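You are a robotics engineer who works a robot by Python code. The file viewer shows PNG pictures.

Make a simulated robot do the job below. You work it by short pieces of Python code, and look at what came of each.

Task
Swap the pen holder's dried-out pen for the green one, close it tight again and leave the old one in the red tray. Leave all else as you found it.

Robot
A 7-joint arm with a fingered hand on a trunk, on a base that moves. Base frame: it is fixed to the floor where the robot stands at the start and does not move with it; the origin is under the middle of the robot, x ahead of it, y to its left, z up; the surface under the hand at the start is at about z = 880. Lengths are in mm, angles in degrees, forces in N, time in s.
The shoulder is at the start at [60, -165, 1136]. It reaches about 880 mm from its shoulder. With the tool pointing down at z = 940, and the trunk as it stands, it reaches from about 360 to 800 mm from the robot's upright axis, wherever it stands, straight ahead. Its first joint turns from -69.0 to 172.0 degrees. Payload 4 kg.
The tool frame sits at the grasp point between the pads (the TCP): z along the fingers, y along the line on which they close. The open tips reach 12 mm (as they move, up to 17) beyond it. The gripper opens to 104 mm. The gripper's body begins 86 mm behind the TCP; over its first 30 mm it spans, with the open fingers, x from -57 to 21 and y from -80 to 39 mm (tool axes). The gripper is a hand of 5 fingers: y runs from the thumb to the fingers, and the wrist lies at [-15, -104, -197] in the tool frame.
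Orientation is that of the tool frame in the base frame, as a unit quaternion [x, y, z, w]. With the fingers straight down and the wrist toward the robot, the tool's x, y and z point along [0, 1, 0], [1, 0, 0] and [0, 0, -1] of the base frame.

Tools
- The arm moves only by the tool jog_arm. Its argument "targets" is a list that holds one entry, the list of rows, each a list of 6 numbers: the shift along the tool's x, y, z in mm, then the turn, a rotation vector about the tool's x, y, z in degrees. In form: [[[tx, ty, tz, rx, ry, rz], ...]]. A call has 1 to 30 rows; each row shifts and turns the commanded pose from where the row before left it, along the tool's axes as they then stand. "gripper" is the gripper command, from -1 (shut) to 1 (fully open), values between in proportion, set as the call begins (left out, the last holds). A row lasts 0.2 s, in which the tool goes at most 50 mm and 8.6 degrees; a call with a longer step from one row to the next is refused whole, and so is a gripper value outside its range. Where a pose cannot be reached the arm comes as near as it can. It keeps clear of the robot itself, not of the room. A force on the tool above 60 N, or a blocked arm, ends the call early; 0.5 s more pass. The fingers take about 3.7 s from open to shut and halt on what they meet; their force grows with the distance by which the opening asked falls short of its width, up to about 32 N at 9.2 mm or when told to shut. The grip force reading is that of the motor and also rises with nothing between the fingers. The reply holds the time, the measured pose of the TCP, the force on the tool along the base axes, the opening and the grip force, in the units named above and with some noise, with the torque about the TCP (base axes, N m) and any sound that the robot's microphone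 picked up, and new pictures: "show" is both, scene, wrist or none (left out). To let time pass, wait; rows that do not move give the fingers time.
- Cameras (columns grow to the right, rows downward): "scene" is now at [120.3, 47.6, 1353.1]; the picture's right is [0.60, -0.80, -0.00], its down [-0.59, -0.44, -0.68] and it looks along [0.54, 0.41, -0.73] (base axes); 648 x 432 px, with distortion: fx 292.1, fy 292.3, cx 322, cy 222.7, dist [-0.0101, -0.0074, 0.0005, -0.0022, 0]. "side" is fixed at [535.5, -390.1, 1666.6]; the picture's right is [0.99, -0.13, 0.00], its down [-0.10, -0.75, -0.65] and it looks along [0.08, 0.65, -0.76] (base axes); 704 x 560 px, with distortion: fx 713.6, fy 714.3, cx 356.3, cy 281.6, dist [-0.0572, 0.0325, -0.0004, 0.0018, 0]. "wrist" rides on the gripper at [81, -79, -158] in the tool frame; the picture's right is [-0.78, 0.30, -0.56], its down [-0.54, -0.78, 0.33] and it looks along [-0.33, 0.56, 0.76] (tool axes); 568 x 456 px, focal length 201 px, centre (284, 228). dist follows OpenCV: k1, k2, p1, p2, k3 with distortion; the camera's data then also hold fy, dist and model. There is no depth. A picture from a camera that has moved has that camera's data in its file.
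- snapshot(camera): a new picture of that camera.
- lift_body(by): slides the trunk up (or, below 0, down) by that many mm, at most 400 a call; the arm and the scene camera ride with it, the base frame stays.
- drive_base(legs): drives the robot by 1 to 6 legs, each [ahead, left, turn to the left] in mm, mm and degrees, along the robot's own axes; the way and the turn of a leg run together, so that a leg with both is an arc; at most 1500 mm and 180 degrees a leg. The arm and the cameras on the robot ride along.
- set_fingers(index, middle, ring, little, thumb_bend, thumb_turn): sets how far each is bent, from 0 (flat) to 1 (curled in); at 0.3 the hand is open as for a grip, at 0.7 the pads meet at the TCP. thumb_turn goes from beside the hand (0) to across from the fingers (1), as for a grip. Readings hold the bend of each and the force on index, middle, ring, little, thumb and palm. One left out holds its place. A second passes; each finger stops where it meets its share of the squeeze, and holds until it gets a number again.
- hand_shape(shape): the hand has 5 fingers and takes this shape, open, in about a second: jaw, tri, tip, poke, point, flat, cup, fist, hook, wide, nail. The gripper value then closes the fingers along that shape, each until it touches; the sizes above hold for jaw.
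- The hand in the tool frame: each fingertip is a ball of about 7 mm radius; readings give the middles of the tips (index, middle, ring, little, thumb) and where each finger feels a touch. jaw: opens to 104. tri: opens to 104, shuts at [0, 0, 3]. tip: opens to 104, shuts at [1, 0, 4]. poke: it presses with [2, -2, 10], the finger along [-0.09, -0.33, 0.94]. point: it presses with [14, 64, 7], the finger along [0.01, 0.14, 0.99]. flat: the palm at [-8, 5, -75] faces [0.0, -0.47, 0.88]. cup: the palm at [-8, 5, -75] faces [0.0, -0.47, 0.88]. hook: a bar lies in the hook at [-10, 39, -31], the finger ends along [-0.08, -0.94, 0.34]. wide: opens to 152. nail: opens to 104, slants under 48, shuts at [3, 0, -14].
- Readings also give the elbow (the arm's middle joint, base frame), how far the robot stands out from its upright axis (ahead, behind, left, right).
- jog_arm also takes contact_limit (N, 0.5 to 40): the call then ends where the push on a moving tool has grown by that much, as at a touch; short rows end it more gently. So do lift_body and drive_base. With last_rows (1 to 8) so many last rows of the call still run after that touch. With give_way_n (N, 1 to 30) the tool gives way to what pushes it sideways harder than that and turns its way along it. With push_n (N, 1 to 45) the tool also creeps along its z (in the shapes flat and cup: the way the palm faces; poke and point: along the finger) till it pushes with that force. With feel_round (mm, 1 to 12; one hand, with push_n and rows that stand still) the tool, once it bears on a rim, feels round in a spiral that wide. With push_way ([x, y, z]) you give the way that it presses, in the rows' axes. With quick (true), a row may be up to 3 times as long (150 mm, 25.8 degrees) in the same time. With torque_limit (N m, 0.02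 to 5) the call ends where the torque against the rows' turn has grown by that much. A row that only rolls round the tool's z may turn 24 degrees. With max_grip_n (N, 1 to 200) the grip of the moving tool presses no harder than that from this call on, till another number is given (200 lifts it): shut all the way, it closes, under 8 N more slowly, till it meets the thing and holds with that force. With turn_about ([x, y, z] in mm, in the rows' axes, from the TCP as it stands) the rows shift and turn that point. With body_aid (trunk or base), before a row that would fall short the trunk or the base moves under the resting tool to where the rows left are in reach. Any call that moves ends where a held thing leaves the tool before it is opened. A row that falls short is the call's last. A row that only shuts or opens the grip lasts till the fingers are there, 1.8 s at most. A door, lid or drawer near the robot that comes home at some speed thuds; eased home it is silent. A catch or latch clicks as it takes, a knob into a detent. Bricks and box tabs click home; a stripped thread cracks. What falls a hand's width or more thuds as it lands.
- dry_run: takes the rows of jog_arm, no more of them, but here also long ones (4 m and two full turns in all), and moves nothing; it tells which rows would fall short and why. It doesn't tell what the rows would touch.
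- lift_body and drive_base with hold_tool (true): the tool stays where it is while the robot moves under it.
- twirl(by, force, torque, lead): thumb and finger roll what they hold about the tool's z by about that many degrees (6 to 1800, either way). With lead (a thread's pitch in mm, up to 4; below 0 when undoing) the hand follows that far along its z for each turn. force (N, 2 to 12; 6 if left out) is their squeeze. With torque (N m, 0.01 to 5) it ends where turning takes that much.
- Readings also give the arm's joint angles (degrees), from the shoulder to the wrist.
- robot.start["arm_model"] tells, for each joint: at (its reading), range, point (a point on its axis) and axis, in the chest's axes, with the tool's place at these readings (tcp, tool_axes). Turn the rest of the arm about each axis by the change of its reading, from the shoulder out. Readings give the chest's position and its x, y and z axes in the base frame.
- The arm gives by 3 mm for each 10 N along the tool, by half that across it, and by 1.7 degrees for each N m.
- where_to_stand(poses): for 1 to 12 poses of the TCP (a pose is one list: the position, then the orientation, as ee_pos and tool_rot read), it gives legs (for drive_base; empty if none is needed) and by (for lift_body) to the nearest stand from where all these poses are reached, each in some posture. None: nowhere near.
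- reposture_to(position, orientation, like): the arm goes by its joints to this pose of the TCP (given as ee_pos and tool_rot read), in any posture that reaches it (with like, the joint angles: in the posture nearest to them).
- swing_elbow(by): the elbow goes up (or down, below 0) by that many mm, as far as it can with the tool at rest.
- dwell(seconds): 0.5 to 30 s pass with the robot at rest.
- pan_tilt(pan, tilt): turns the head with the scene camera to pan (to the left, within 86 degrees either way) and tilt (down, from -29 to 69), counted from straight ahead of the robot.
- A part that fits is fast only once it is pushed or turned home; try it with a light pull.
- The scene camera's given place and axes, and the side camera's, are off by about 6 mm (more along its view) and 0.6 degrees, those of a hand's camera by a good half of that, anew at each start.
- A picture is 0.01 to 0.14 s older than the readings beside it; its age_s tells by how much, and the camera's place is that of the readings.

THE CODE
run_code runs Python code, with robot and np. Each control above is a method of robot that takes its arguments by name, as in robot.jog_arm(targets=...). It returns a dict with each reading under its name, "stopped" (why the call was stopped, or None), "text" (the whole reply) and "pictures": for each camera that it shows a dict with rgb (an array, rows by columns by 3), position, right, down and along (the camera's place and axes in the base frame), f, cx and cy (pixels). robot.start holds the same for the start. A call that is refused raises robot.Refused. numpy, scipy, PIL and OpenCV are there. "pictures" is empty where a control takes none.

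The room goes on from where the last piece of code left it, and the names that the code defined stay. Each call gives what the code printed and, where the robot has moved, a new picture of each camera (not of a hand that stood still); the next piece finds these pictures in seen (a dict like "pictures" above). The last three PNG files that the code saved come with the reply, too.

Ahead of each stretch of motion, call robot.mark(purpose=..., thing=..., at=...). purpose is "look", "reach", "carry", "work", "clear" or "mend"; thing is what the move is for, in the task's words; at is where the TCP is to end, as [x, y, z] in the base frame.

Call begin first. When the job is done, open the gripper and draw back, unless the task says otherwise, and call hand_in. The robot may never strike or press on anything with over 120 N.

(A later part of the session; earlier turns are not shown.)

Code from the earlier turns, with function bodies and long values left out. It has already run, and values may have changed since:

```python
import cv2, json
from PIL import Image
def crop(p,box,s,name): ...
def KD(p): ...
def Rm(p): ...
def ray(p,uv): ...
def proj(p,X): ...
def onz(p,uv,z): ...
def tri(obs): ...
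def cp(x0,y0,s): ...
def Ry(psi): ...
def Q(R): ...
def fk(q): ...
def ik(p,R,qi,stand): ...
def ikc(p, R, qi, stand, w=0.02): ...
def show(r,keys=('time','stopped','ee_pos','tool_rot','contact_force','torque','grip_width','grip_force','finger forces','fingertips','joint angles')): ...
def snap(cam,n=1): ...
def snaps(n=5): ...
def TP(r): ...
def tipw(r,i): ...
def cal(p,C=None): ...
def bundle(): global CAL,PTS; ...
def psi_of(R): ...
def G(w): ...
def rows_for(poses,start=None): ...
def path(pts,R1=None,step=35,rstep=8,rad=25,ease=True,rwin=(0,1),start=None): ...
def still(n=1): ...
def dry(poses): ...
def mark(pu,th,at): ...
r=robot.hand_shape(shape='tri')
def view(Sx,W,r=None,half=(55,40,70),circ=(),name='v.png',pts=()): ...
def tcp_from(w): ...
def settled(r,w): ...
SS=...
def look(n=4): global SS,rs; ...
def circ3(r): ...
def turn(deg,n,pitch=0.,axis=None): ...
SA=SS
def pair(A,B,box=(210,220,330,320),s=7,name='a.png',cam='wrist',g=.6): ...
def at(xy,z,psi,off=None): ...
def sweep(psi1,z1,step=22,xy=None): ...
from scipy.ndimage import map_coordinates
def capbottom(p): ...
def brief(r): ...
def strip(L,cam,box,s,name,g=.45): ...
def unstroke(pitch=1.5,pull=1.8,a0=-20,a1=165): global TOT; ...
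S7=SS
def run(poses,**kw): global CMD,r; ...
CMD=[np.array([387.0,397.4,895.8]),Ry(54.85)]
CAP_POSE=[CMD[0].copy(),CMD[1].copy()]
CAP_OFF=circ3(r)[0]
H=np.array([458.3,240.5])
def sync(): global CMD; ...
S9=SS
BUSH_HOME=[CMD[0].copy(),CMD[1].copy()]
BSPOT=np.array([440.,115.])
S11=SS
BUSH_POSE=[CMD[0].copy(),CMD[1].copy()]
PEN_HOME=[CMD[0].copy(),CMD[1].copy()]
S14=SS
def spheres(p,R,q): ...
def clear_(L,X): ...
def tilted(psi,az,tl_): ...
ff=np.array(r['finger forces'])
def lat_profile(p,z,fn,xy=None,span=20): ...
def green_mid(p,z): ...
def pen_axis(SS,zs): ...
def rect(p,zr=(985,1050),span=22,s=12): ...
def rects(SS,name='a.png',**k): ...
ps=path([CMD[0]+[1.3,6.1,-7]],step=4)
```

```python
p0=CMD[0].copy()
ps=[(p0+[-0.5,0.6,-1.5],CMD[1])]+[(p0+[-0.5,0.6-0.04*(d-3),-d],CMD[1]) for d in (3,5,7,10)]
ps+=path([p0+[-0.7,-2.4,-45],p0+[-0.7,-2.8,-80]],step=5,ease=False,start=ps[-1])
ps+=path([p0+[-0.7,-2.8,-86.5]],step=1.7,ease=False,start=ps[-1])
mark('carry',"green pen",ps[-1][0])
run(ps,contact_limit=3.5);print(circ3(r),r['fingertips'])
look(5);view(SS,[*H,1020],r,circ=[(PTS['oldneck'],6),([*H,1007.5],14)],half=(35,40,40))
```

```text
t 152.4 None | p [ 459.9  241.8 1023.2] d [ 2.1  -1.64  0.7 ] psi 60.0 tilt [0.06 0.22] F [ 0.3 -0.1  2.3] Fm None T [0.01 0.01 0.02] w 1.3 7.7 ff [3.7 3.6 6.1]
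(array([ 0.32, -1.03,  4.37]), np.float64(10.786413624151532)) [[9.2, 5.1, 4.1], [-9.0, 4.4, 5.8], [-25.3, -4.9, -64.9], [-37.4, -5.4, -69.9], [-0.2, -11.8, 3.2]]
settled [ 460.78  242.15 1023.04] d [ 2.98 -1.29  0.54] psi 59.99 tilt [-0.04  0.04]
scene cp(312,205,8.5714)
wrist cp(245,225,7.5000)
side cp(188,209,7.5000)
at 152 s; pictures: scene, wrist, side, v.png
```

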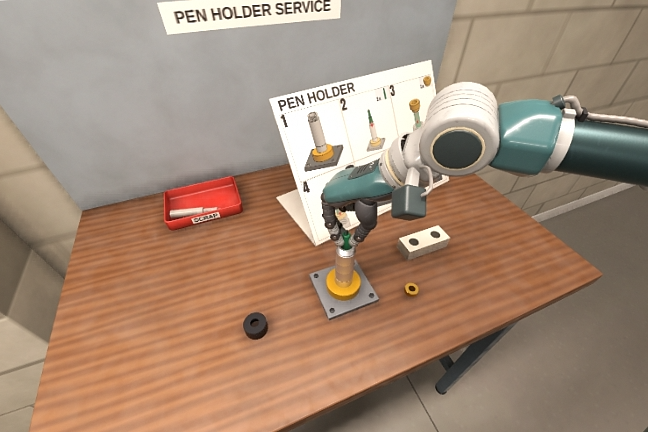

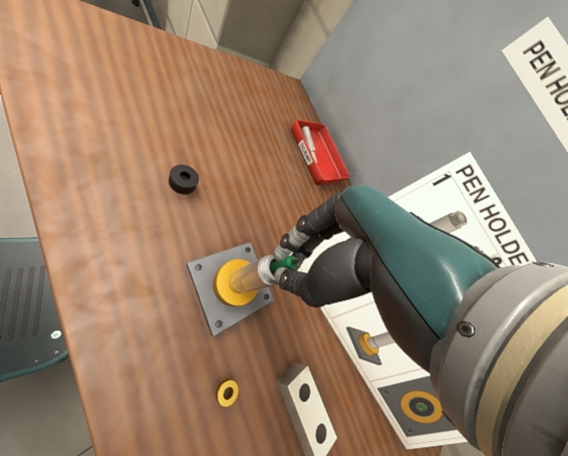

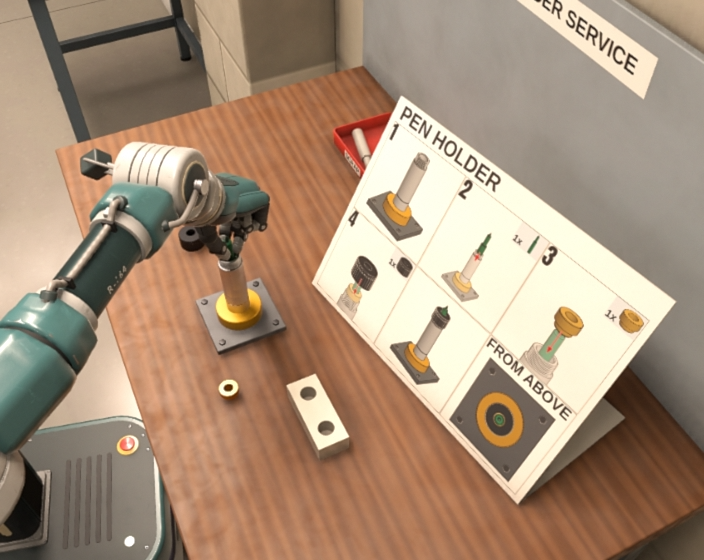

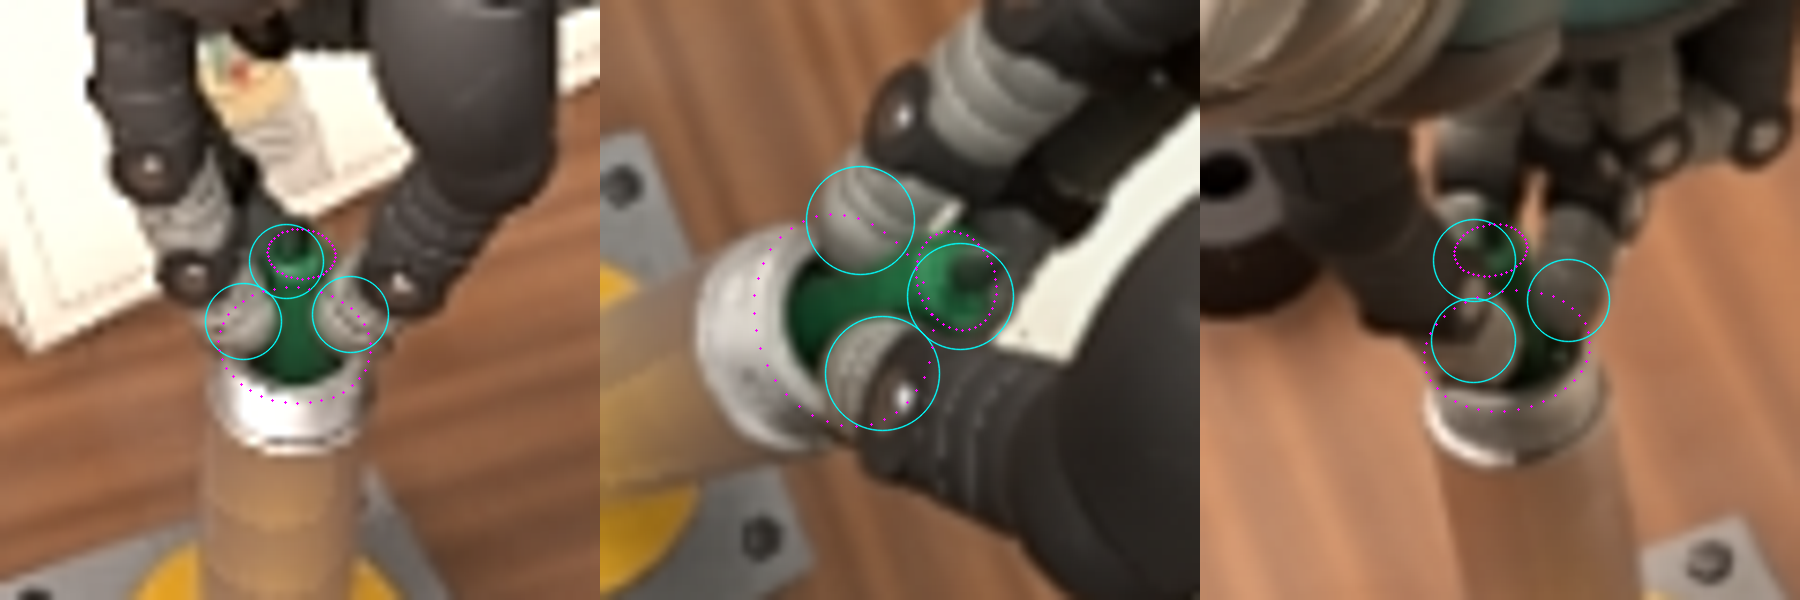

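```python
mark('clear',"green pen",CMD[0])
run(still(1),gripper=G(30))
pb=BUSH_POSE[0]+[-0.7,0.8,4]
mark('reach',"brass bush",pb)
ps=path([[*CMD[0][:2],1078],[*pb[:2],1065],pb],step=45,rad=45)
run(ps+[ps[-1]])
look(5);view(SS,[*BSPOT,890],r,half=(35,40,40))
pair(S11,SS,box=(255,230,320,300),s=12)
view(SS,[*H,1020],None,circ=[(PTS['oldneck'],6),([*H,1007.5],14)],half=(25,60,30),name='b.png')
```

```text
t 154.0 None | p [ 460.1  242.  1022.8] d [ 2.3  -1.44  0.3 ] psi 60.0 tilt [0.03 0.11] F [-0.4 -0.1 -0.2] Fm [0.0, -0.16, 0.77] T [-0.05 -0.01  0.05] w 27.6 0.0 ff [0.1 0.1 0.1]
t 156.8 None | p [439.6 113.8 899.2] d [ 0.3 -2.  -0.1] psi 60.0 tilt [-0.11  0.03] F [-0.5 -0.3  1.1] Fm None T [ 0.02 -0.03  0.  ] w 27.6 0.1 ff [0.  0.1 0. ]
settled [440.12 114.51 898.77] d [ 0.82 -1.29 -0.53] psi 59.84 tilt [-0.09  0.09]
scene cp(376,256,8.5714)
wrist cp(243,224,7.5000)
side cp(188,351,7.5000)
scene cp(321,215,12.0000)
wrist cp(318,-2,5.0000)
side cp(198,219,10.0000)
at 157 s; pictures: scene, wrist, side, v.png, a.png, b.png
```

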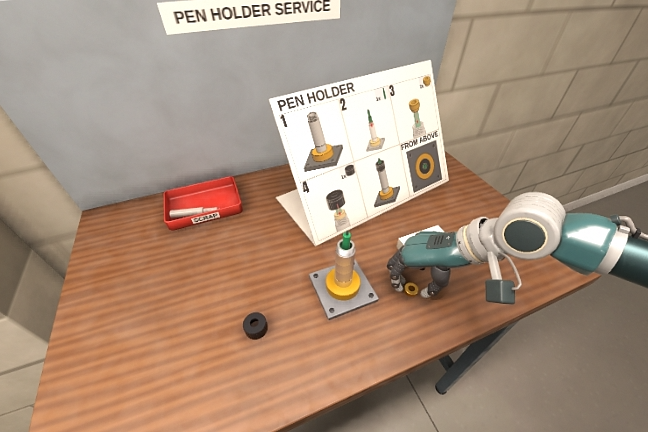

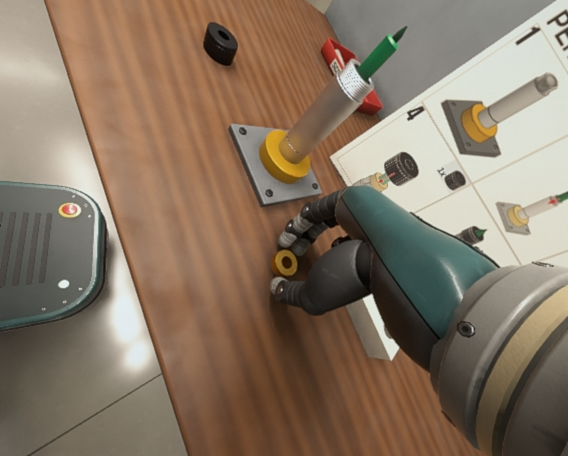

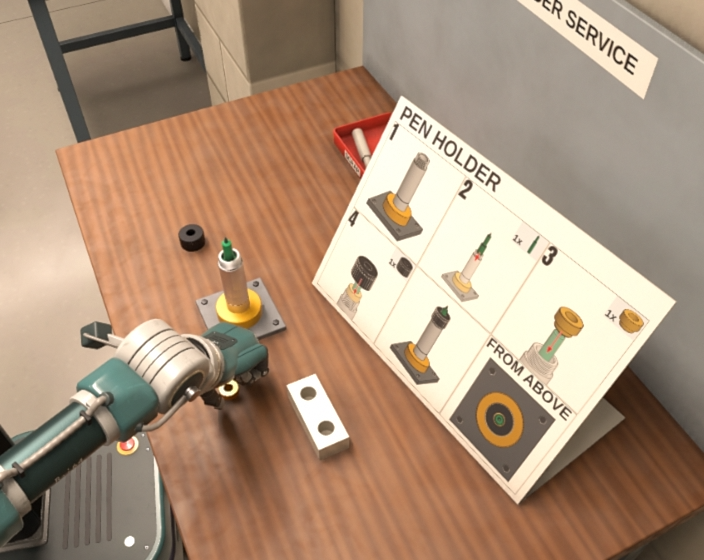

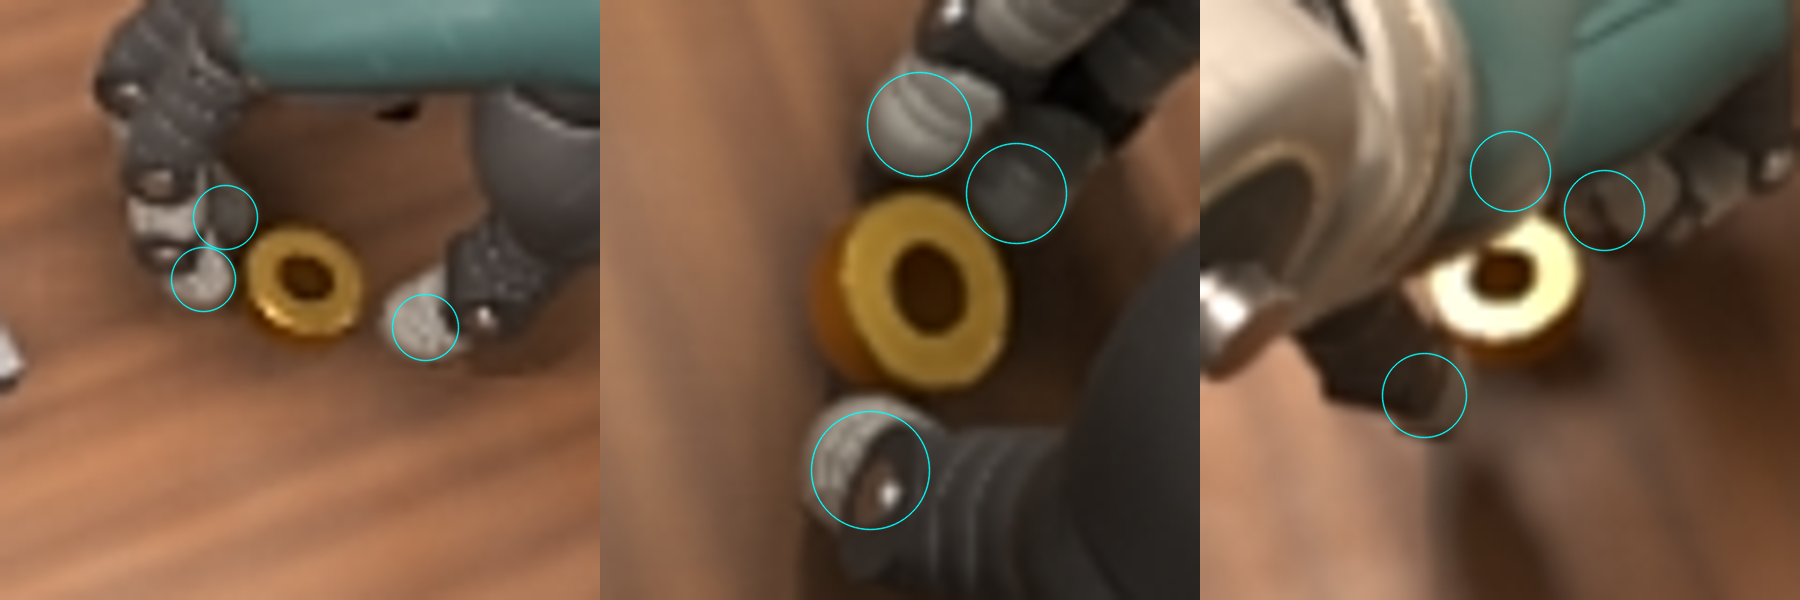

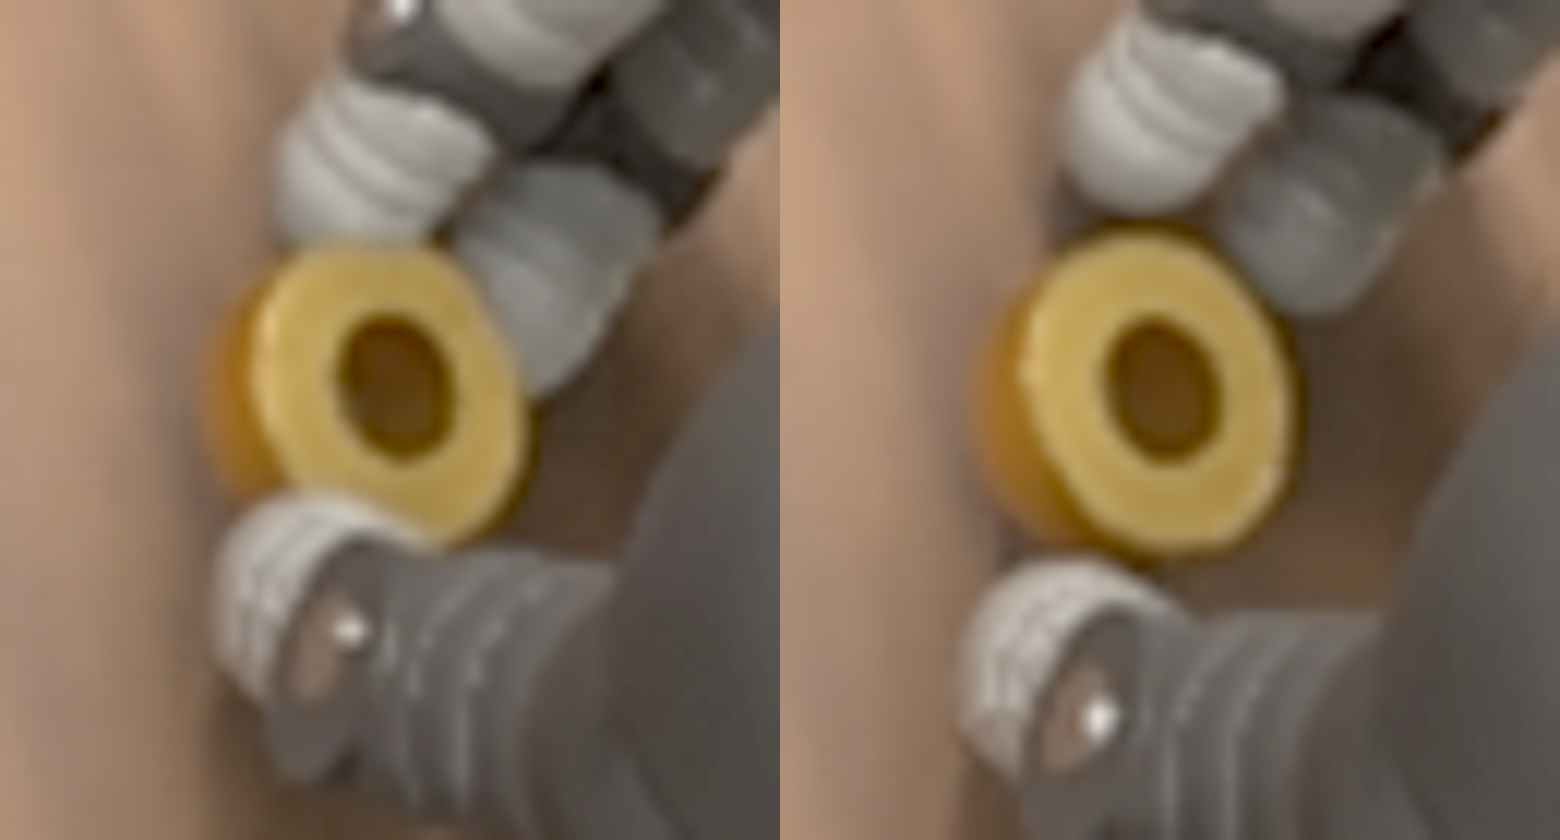

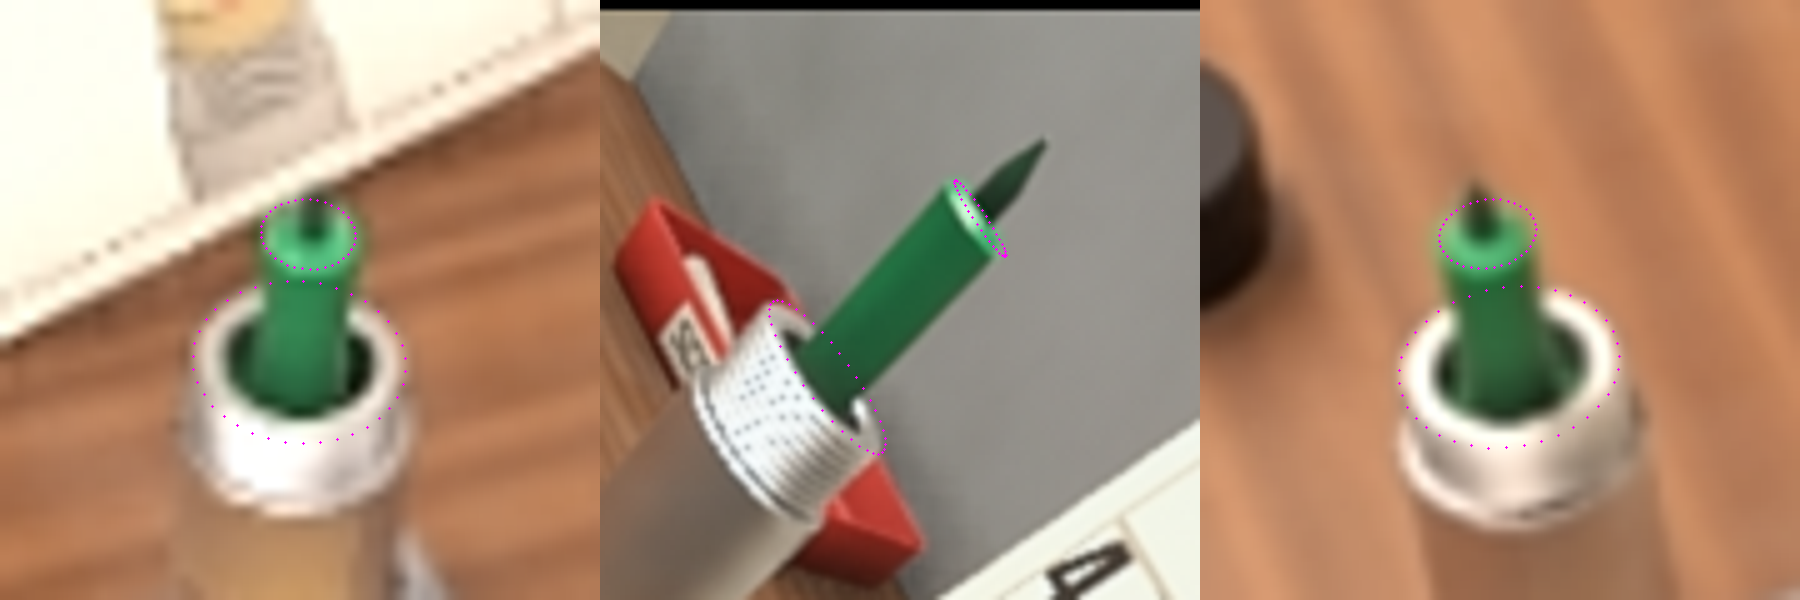

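```python
S17=SS
run(path([CMD[0]+[1.0,0,-2.7]],step=3))
run(still(1),gripper=-1,max_grip_n=9);print(circ3(r),r.get('touch'))
ff=np.array(r['finger forces'])
if ff[4]>3 and min(ff[:2])>1:
    ph=BUSH_HOME[0]+[-0.7,1.0,0]
    mark('carry',"brass bush",ph)
    ps=path([CMD[0]+[0,0,8]],step=8)
    ps+=path([[*CMD[0][:2],1078],[*ph[:2],1085],[*ph[:2],1060]],step=40,rad=55,start=ps[-1])
    run(ps+[ps[-1]]);print(circ3(r),r.get('touch'))
look(6);view(SS,[*H,1045],r,circ=[(PTS['oldneck'],6),([*H,1007.5],13.5),([*H,1060],12.2)],half=(30,35,35))
rects(SS,zr=(1005,1085))
```

```text
t 157.3 None | p [442.5 114.9 897. ] d [ 2.2 -0.9  0.4] psi 60.0 tilt [0.03 0.11] F [ 0.2  0.1 -0.5] Fm None T [0.02 0.   0.01] w 27.6 0.2 ff [0. 0. 0.]
t 158.6 None | p [442.2 114.8 896.9] d [ 1.9 -1.   0.3] psi 60.0 tilt [0.03 0.11] F [-0.6  0.6  0.5] Fm [-0.17, 0.19, 0.21] T [0.   0.02 0.01] w 15.9 8.6 ff [4.6 4.7 8. ]
(array([ 0.37, -0.09,  3.77]), np.float64(17.011252952574445)) [[6.1, 11.2, 4.1], [-5.8, 10.8, 4.1], None, None, [0.0, -11.9, 3.3]]
t 161.7 None | p [ 458.1  239.3 1058.5] d [ 1.53 -1.41 -1.5 ] psi 60.0 tilt [0.03 0.11] F [-0.5  0.4 -0.5] Fm None T [ 0.   -0.01  0.01] w 16.2 8.7 ff [4.2 3.4 7.8]
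(array([-0.13, -0.21,  3.7 ]), np.float64(16.88887282873951)) [[6.1, 9.8, 4.0], [-6.4, 10.8, 3.9], None, None, [0.1, -12.2, 2.9]]
settled [ 458.36  238.86 1059.26] d [ 1.79 -1.85 -0.74] psi 59.77 tilt [-0.2   0.09]
scene cp(318,199,10.0000)
wrist cp(245,229,8.5714)
side cp(190,200,8.5714)
at 162 s; pictures: scene, wrist, side, v.png, a.png
```

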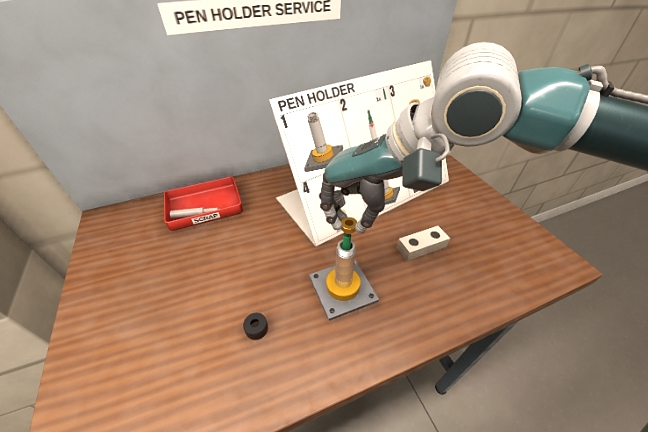

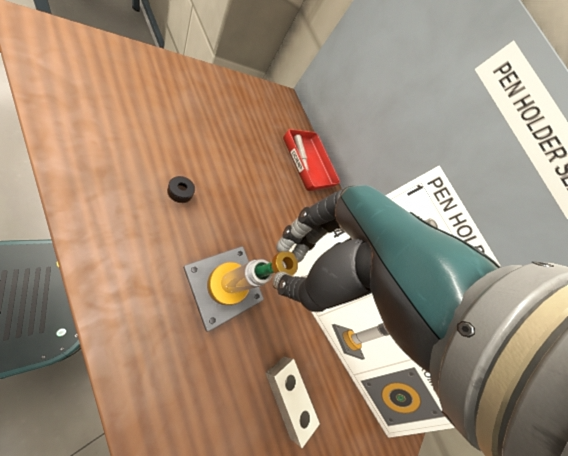

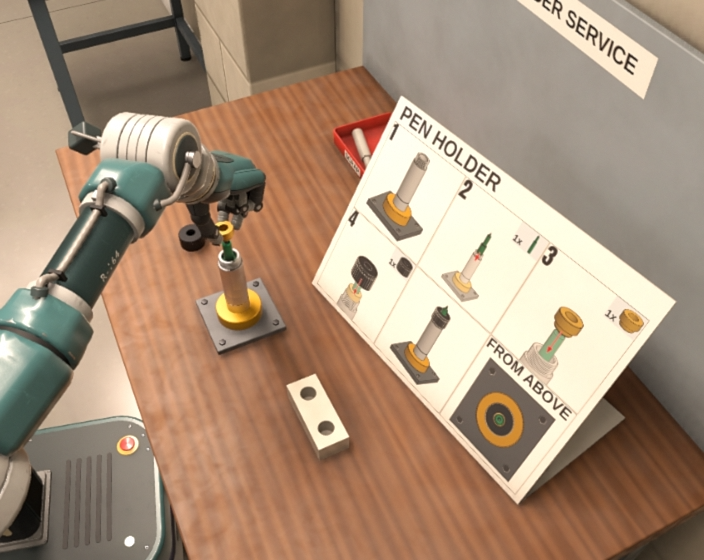

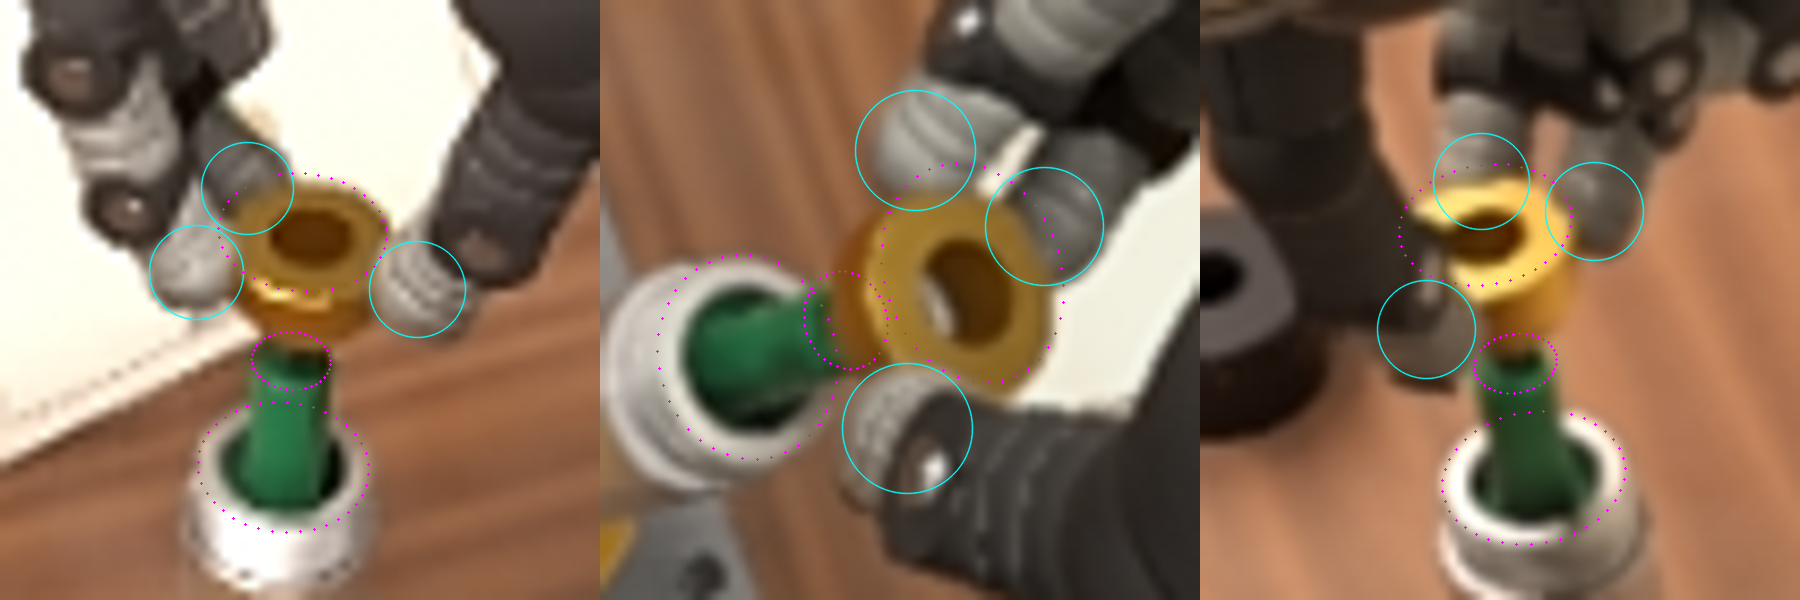

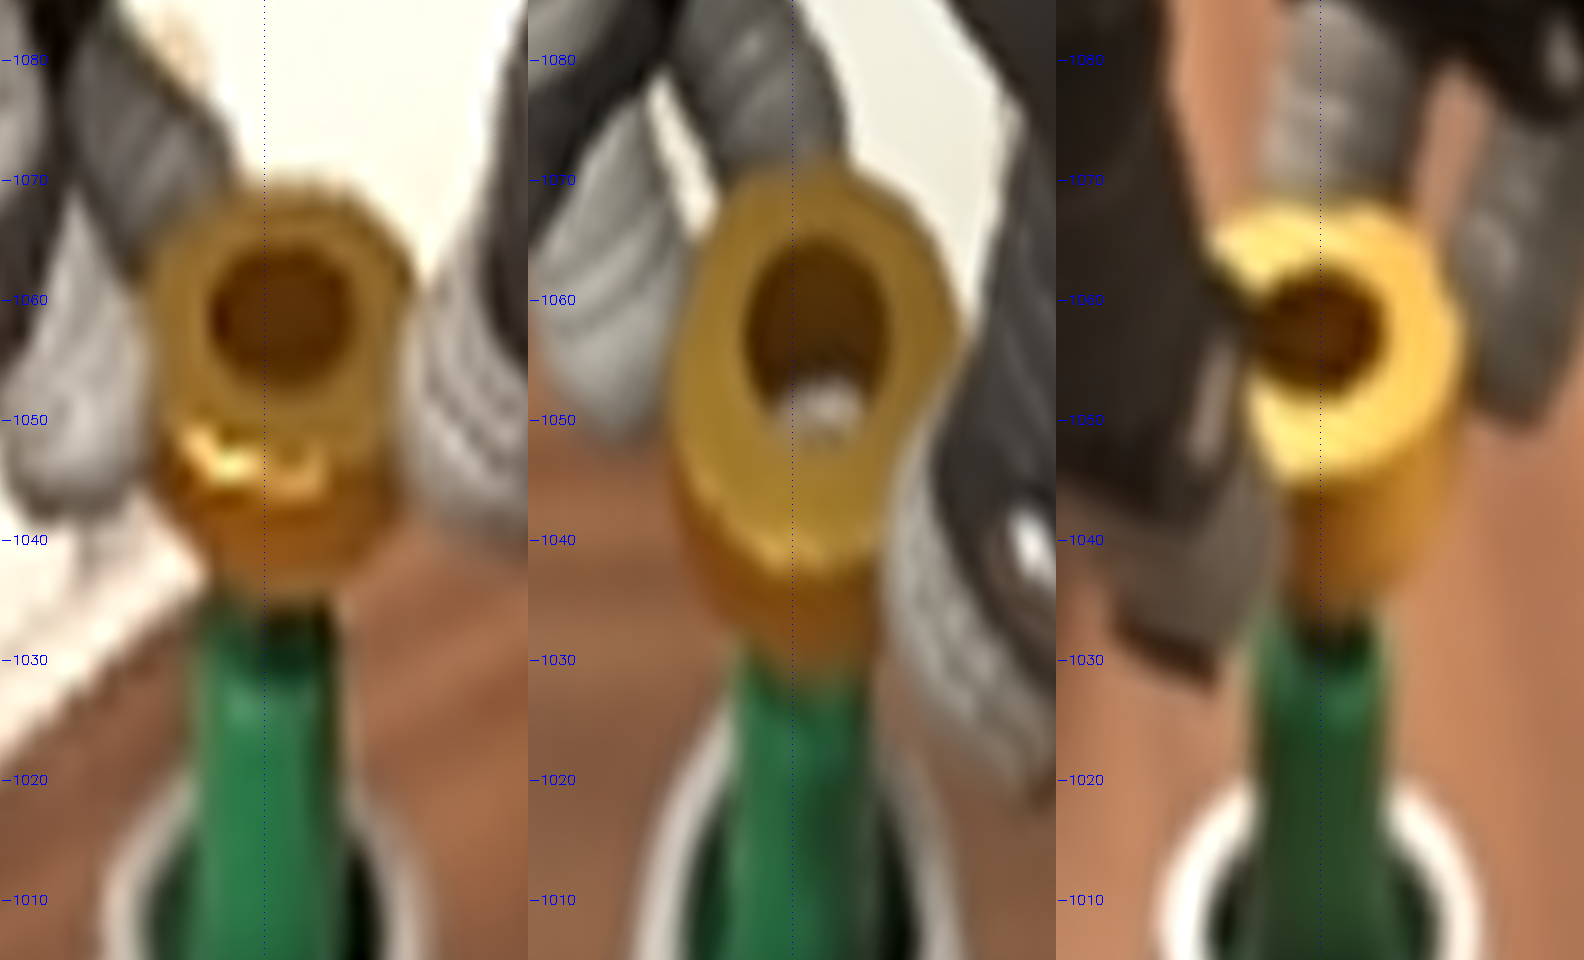

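```python
p0=CMD[0]+[0.15,1.2,0]
ps=[(p0-[0,0,d],CMD[1]) for d in (3,7,10,12,13.5,15,16.5,18,21,25,29,33,35.5,37,38.5,40,41.2,42.2,43.2)]
run(ps,contact_limit=3);print(circ3(r),r.get('touch'))
look(6);view(SS,[*H,1015],r,circ=[(PTS['oldneck'],6),([*H,1016.3],12.2)],half=(30,35,35))
rects(SS,zr=(975,1055));rects(S9,'b.png',zr=(975,1055))
```

```text
t 166.3 stopped in row 19: the force on the tool changed by as much as was asked; the commanded pose now lies on the row's line, as far along as the tool got | p [ 457.6  240.8 1018.3] d [ 0.88 -1.11  0.  ] psi 60.0 tilt [0.03 0.11] F [-0.3  0.5  0.8] Fm None T [ 0.02 -0.04  0.03] w 16.8 9.0 ff [5.3 5.  8.2]
   > stopped in row 19: the force on the tool changed by as much as was asked; the commanded pose now lies on the row's line, as far along as the tool got
(array([-0.78, -0.73,  3.57]), np.float64(16.979313487654565)) [[5.7, 10.0, 4.3], [-6.9, 9.8, 5.9], None, None, [-0.1, -12.0, 2.8]]
settled [ 459.51  240.74 1019.16] d [ 2.79 -1.17  0.86] psi 59.89 tilt [-0.02  0.18]
scene cp(317,212,10.0000)
wrist cp(250,229,8.5714)
side cp(193,217,8.5714)
at 166 s; pictures: scene, wrist, side, v.png, a.png, b.png
```

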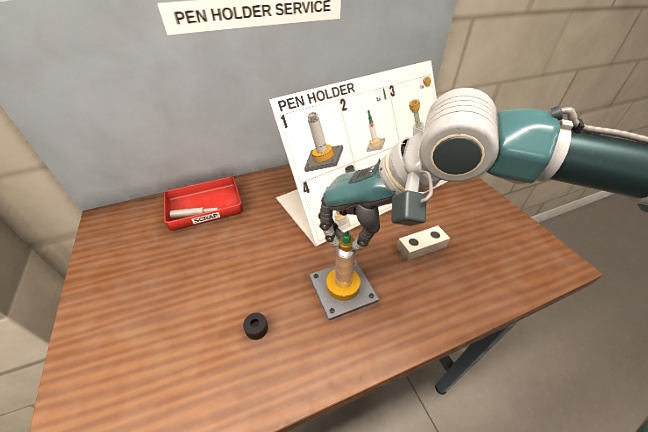

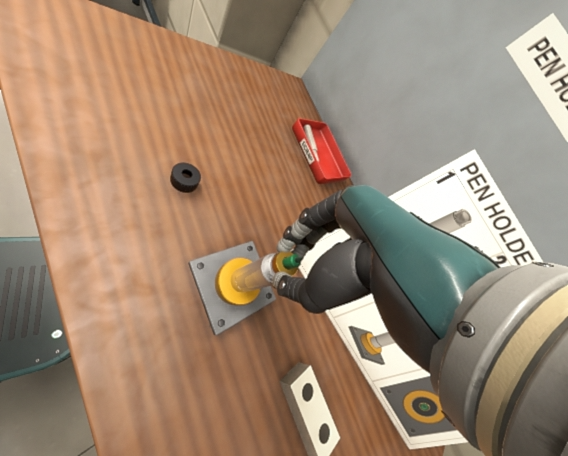

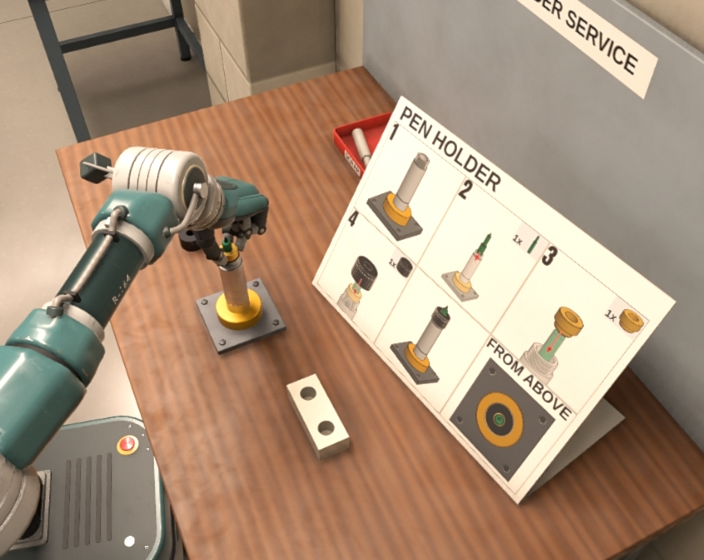

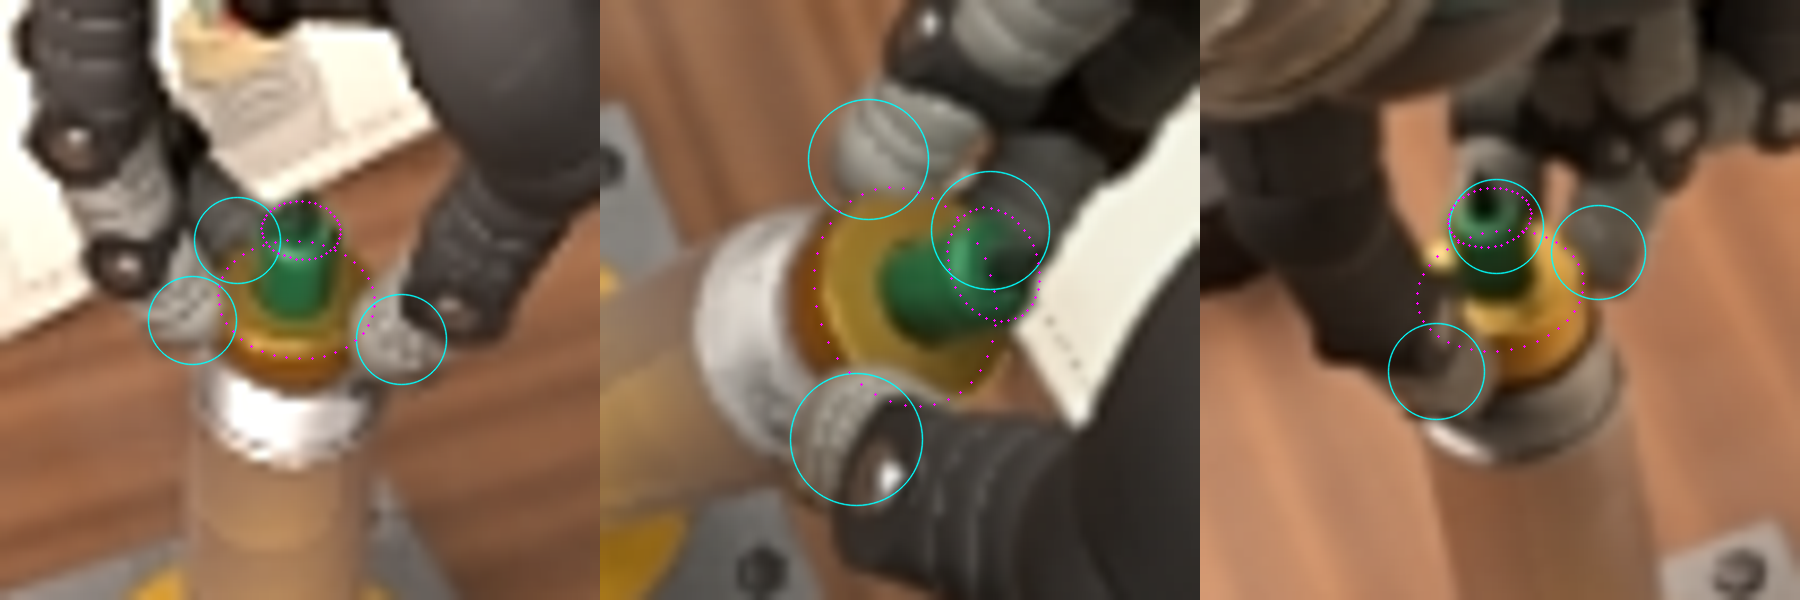

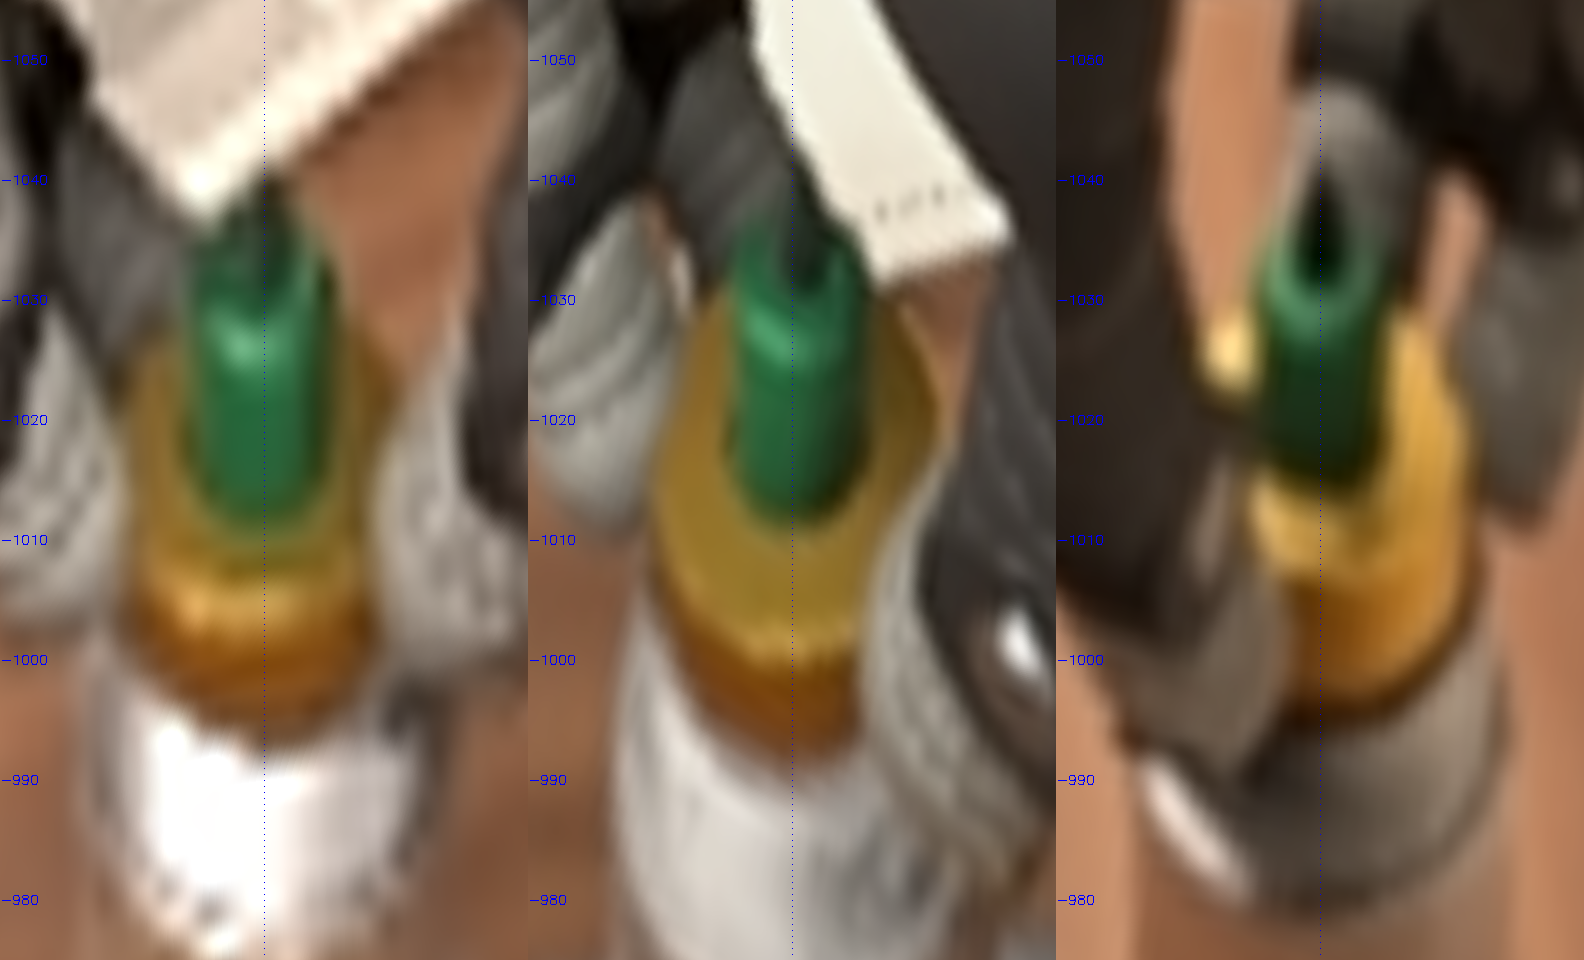

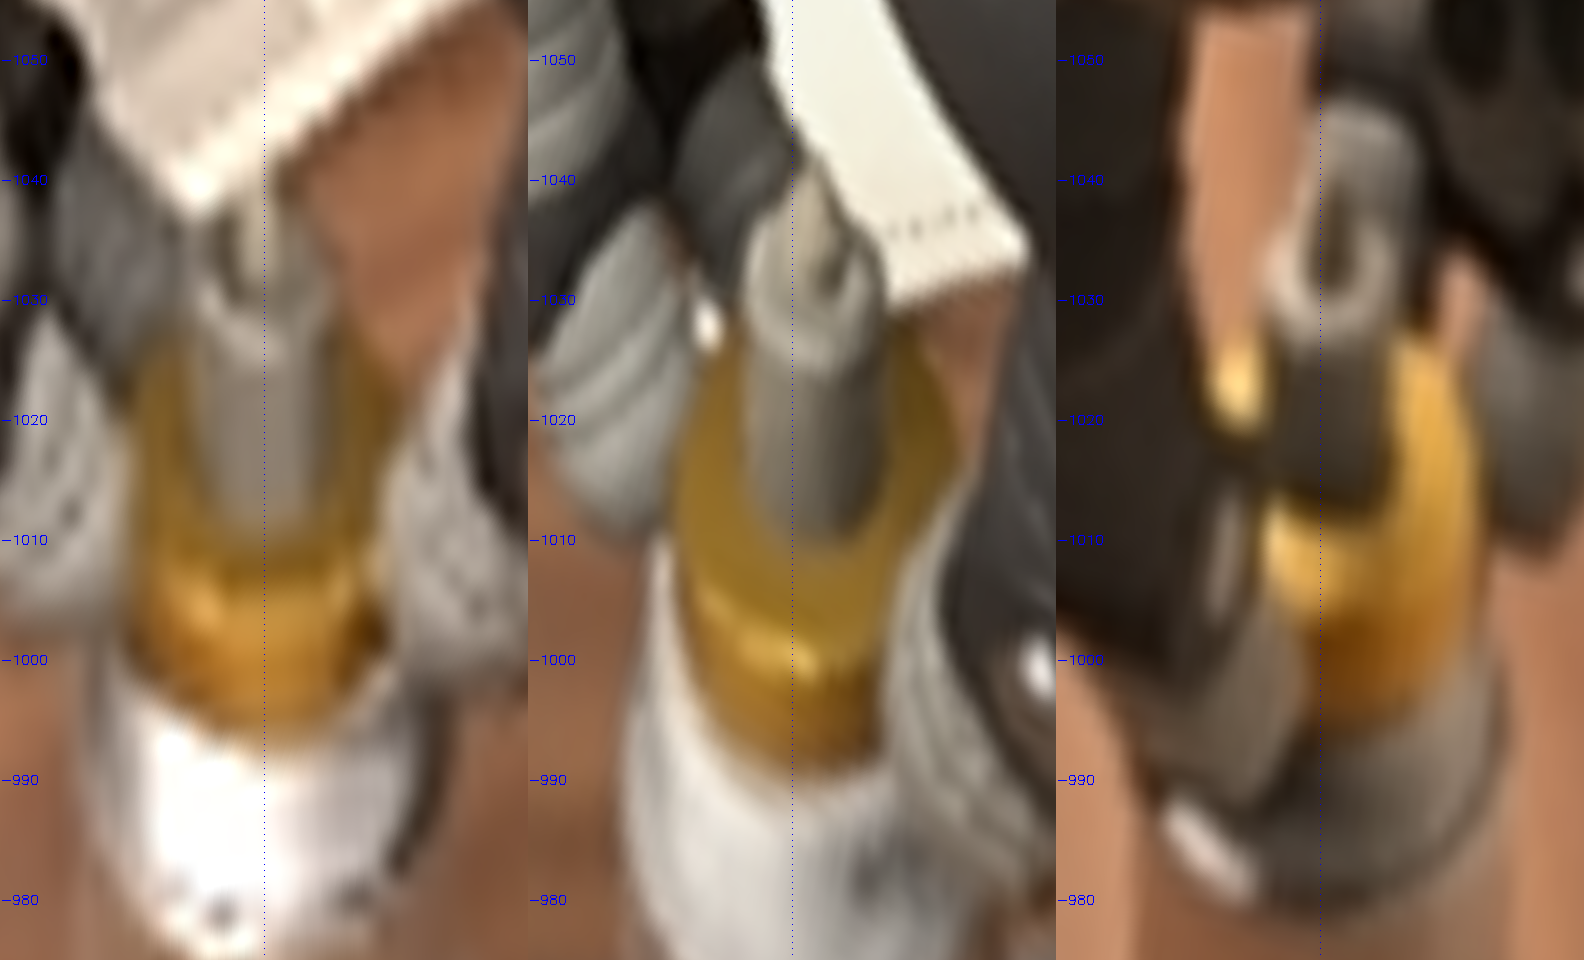

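```python
mark('clear',"brass bush",CMD[0])
run(still(1),gripper=G(30))
CP_=CAP_POSE[0]+CAP_POSE[1]@np.r_[CAP_OFF[:2],0];print(CP_)
pc,Rc=at(CP_,902,55,np.array([-0.3,1.0,0]));pc=pc+[-2.2,0,0]
mark('reach',"pen holder's cap",pc)
ps=path([[*CMD[0][:2],1085],[400,365,1075],[*pc[:2],960],pc],Rc,step=45,rad=40)
run(ps+[ps[-1]],gripper=G(46))
look(5);view(SS,[*CP_[:2],895],r,circ=[([*CP_[:2],904],18.2)],half=(35,40,40))
pair(SA,SS,box=(250,225,325,305),s=10)
Image.fromarray(np.hstack([rect(x['side'],zr=(975,1050)) for x in (S7,SS)])).save('b.png')
```

```text
t 167.8 None | p [ 458.9  241.3 1018.8] d [ 2.18 -0.61  0.5 ] psi 60.0 tilt [0.03 0.11] F [-0.2  0.   0. ] Fm [-0.08, 0.1, 0.21] T [ 0.   -0.01 -0.01] w 31.7 0.0 ff [0. 0. 0.]
[390.67 395.39 895.8 ]
t 170.8 None | p [389.7 393.7 901.8] d [ 2.05 -1.04 -0.2 ] psi 55.4 tilt [0.14 0.08] F [-0.4  0.3 -0.1] Fm None T [ 0.    0.02 -0.01] w 45.7 0.0 ff [0. 0. 0.]
settled [391.31 391.53 901.74] d [ 3.66 -3.21 -0.26] psi 55.25 tilt [ 0.18 -0.06]
scene cp(221,290,8.5714)
wrist cp(243,220,7.5000)
side cp(153,196,7.5000)
at 171 s; pictures: scene, wrist, side, v.png, a.png, b.png
```

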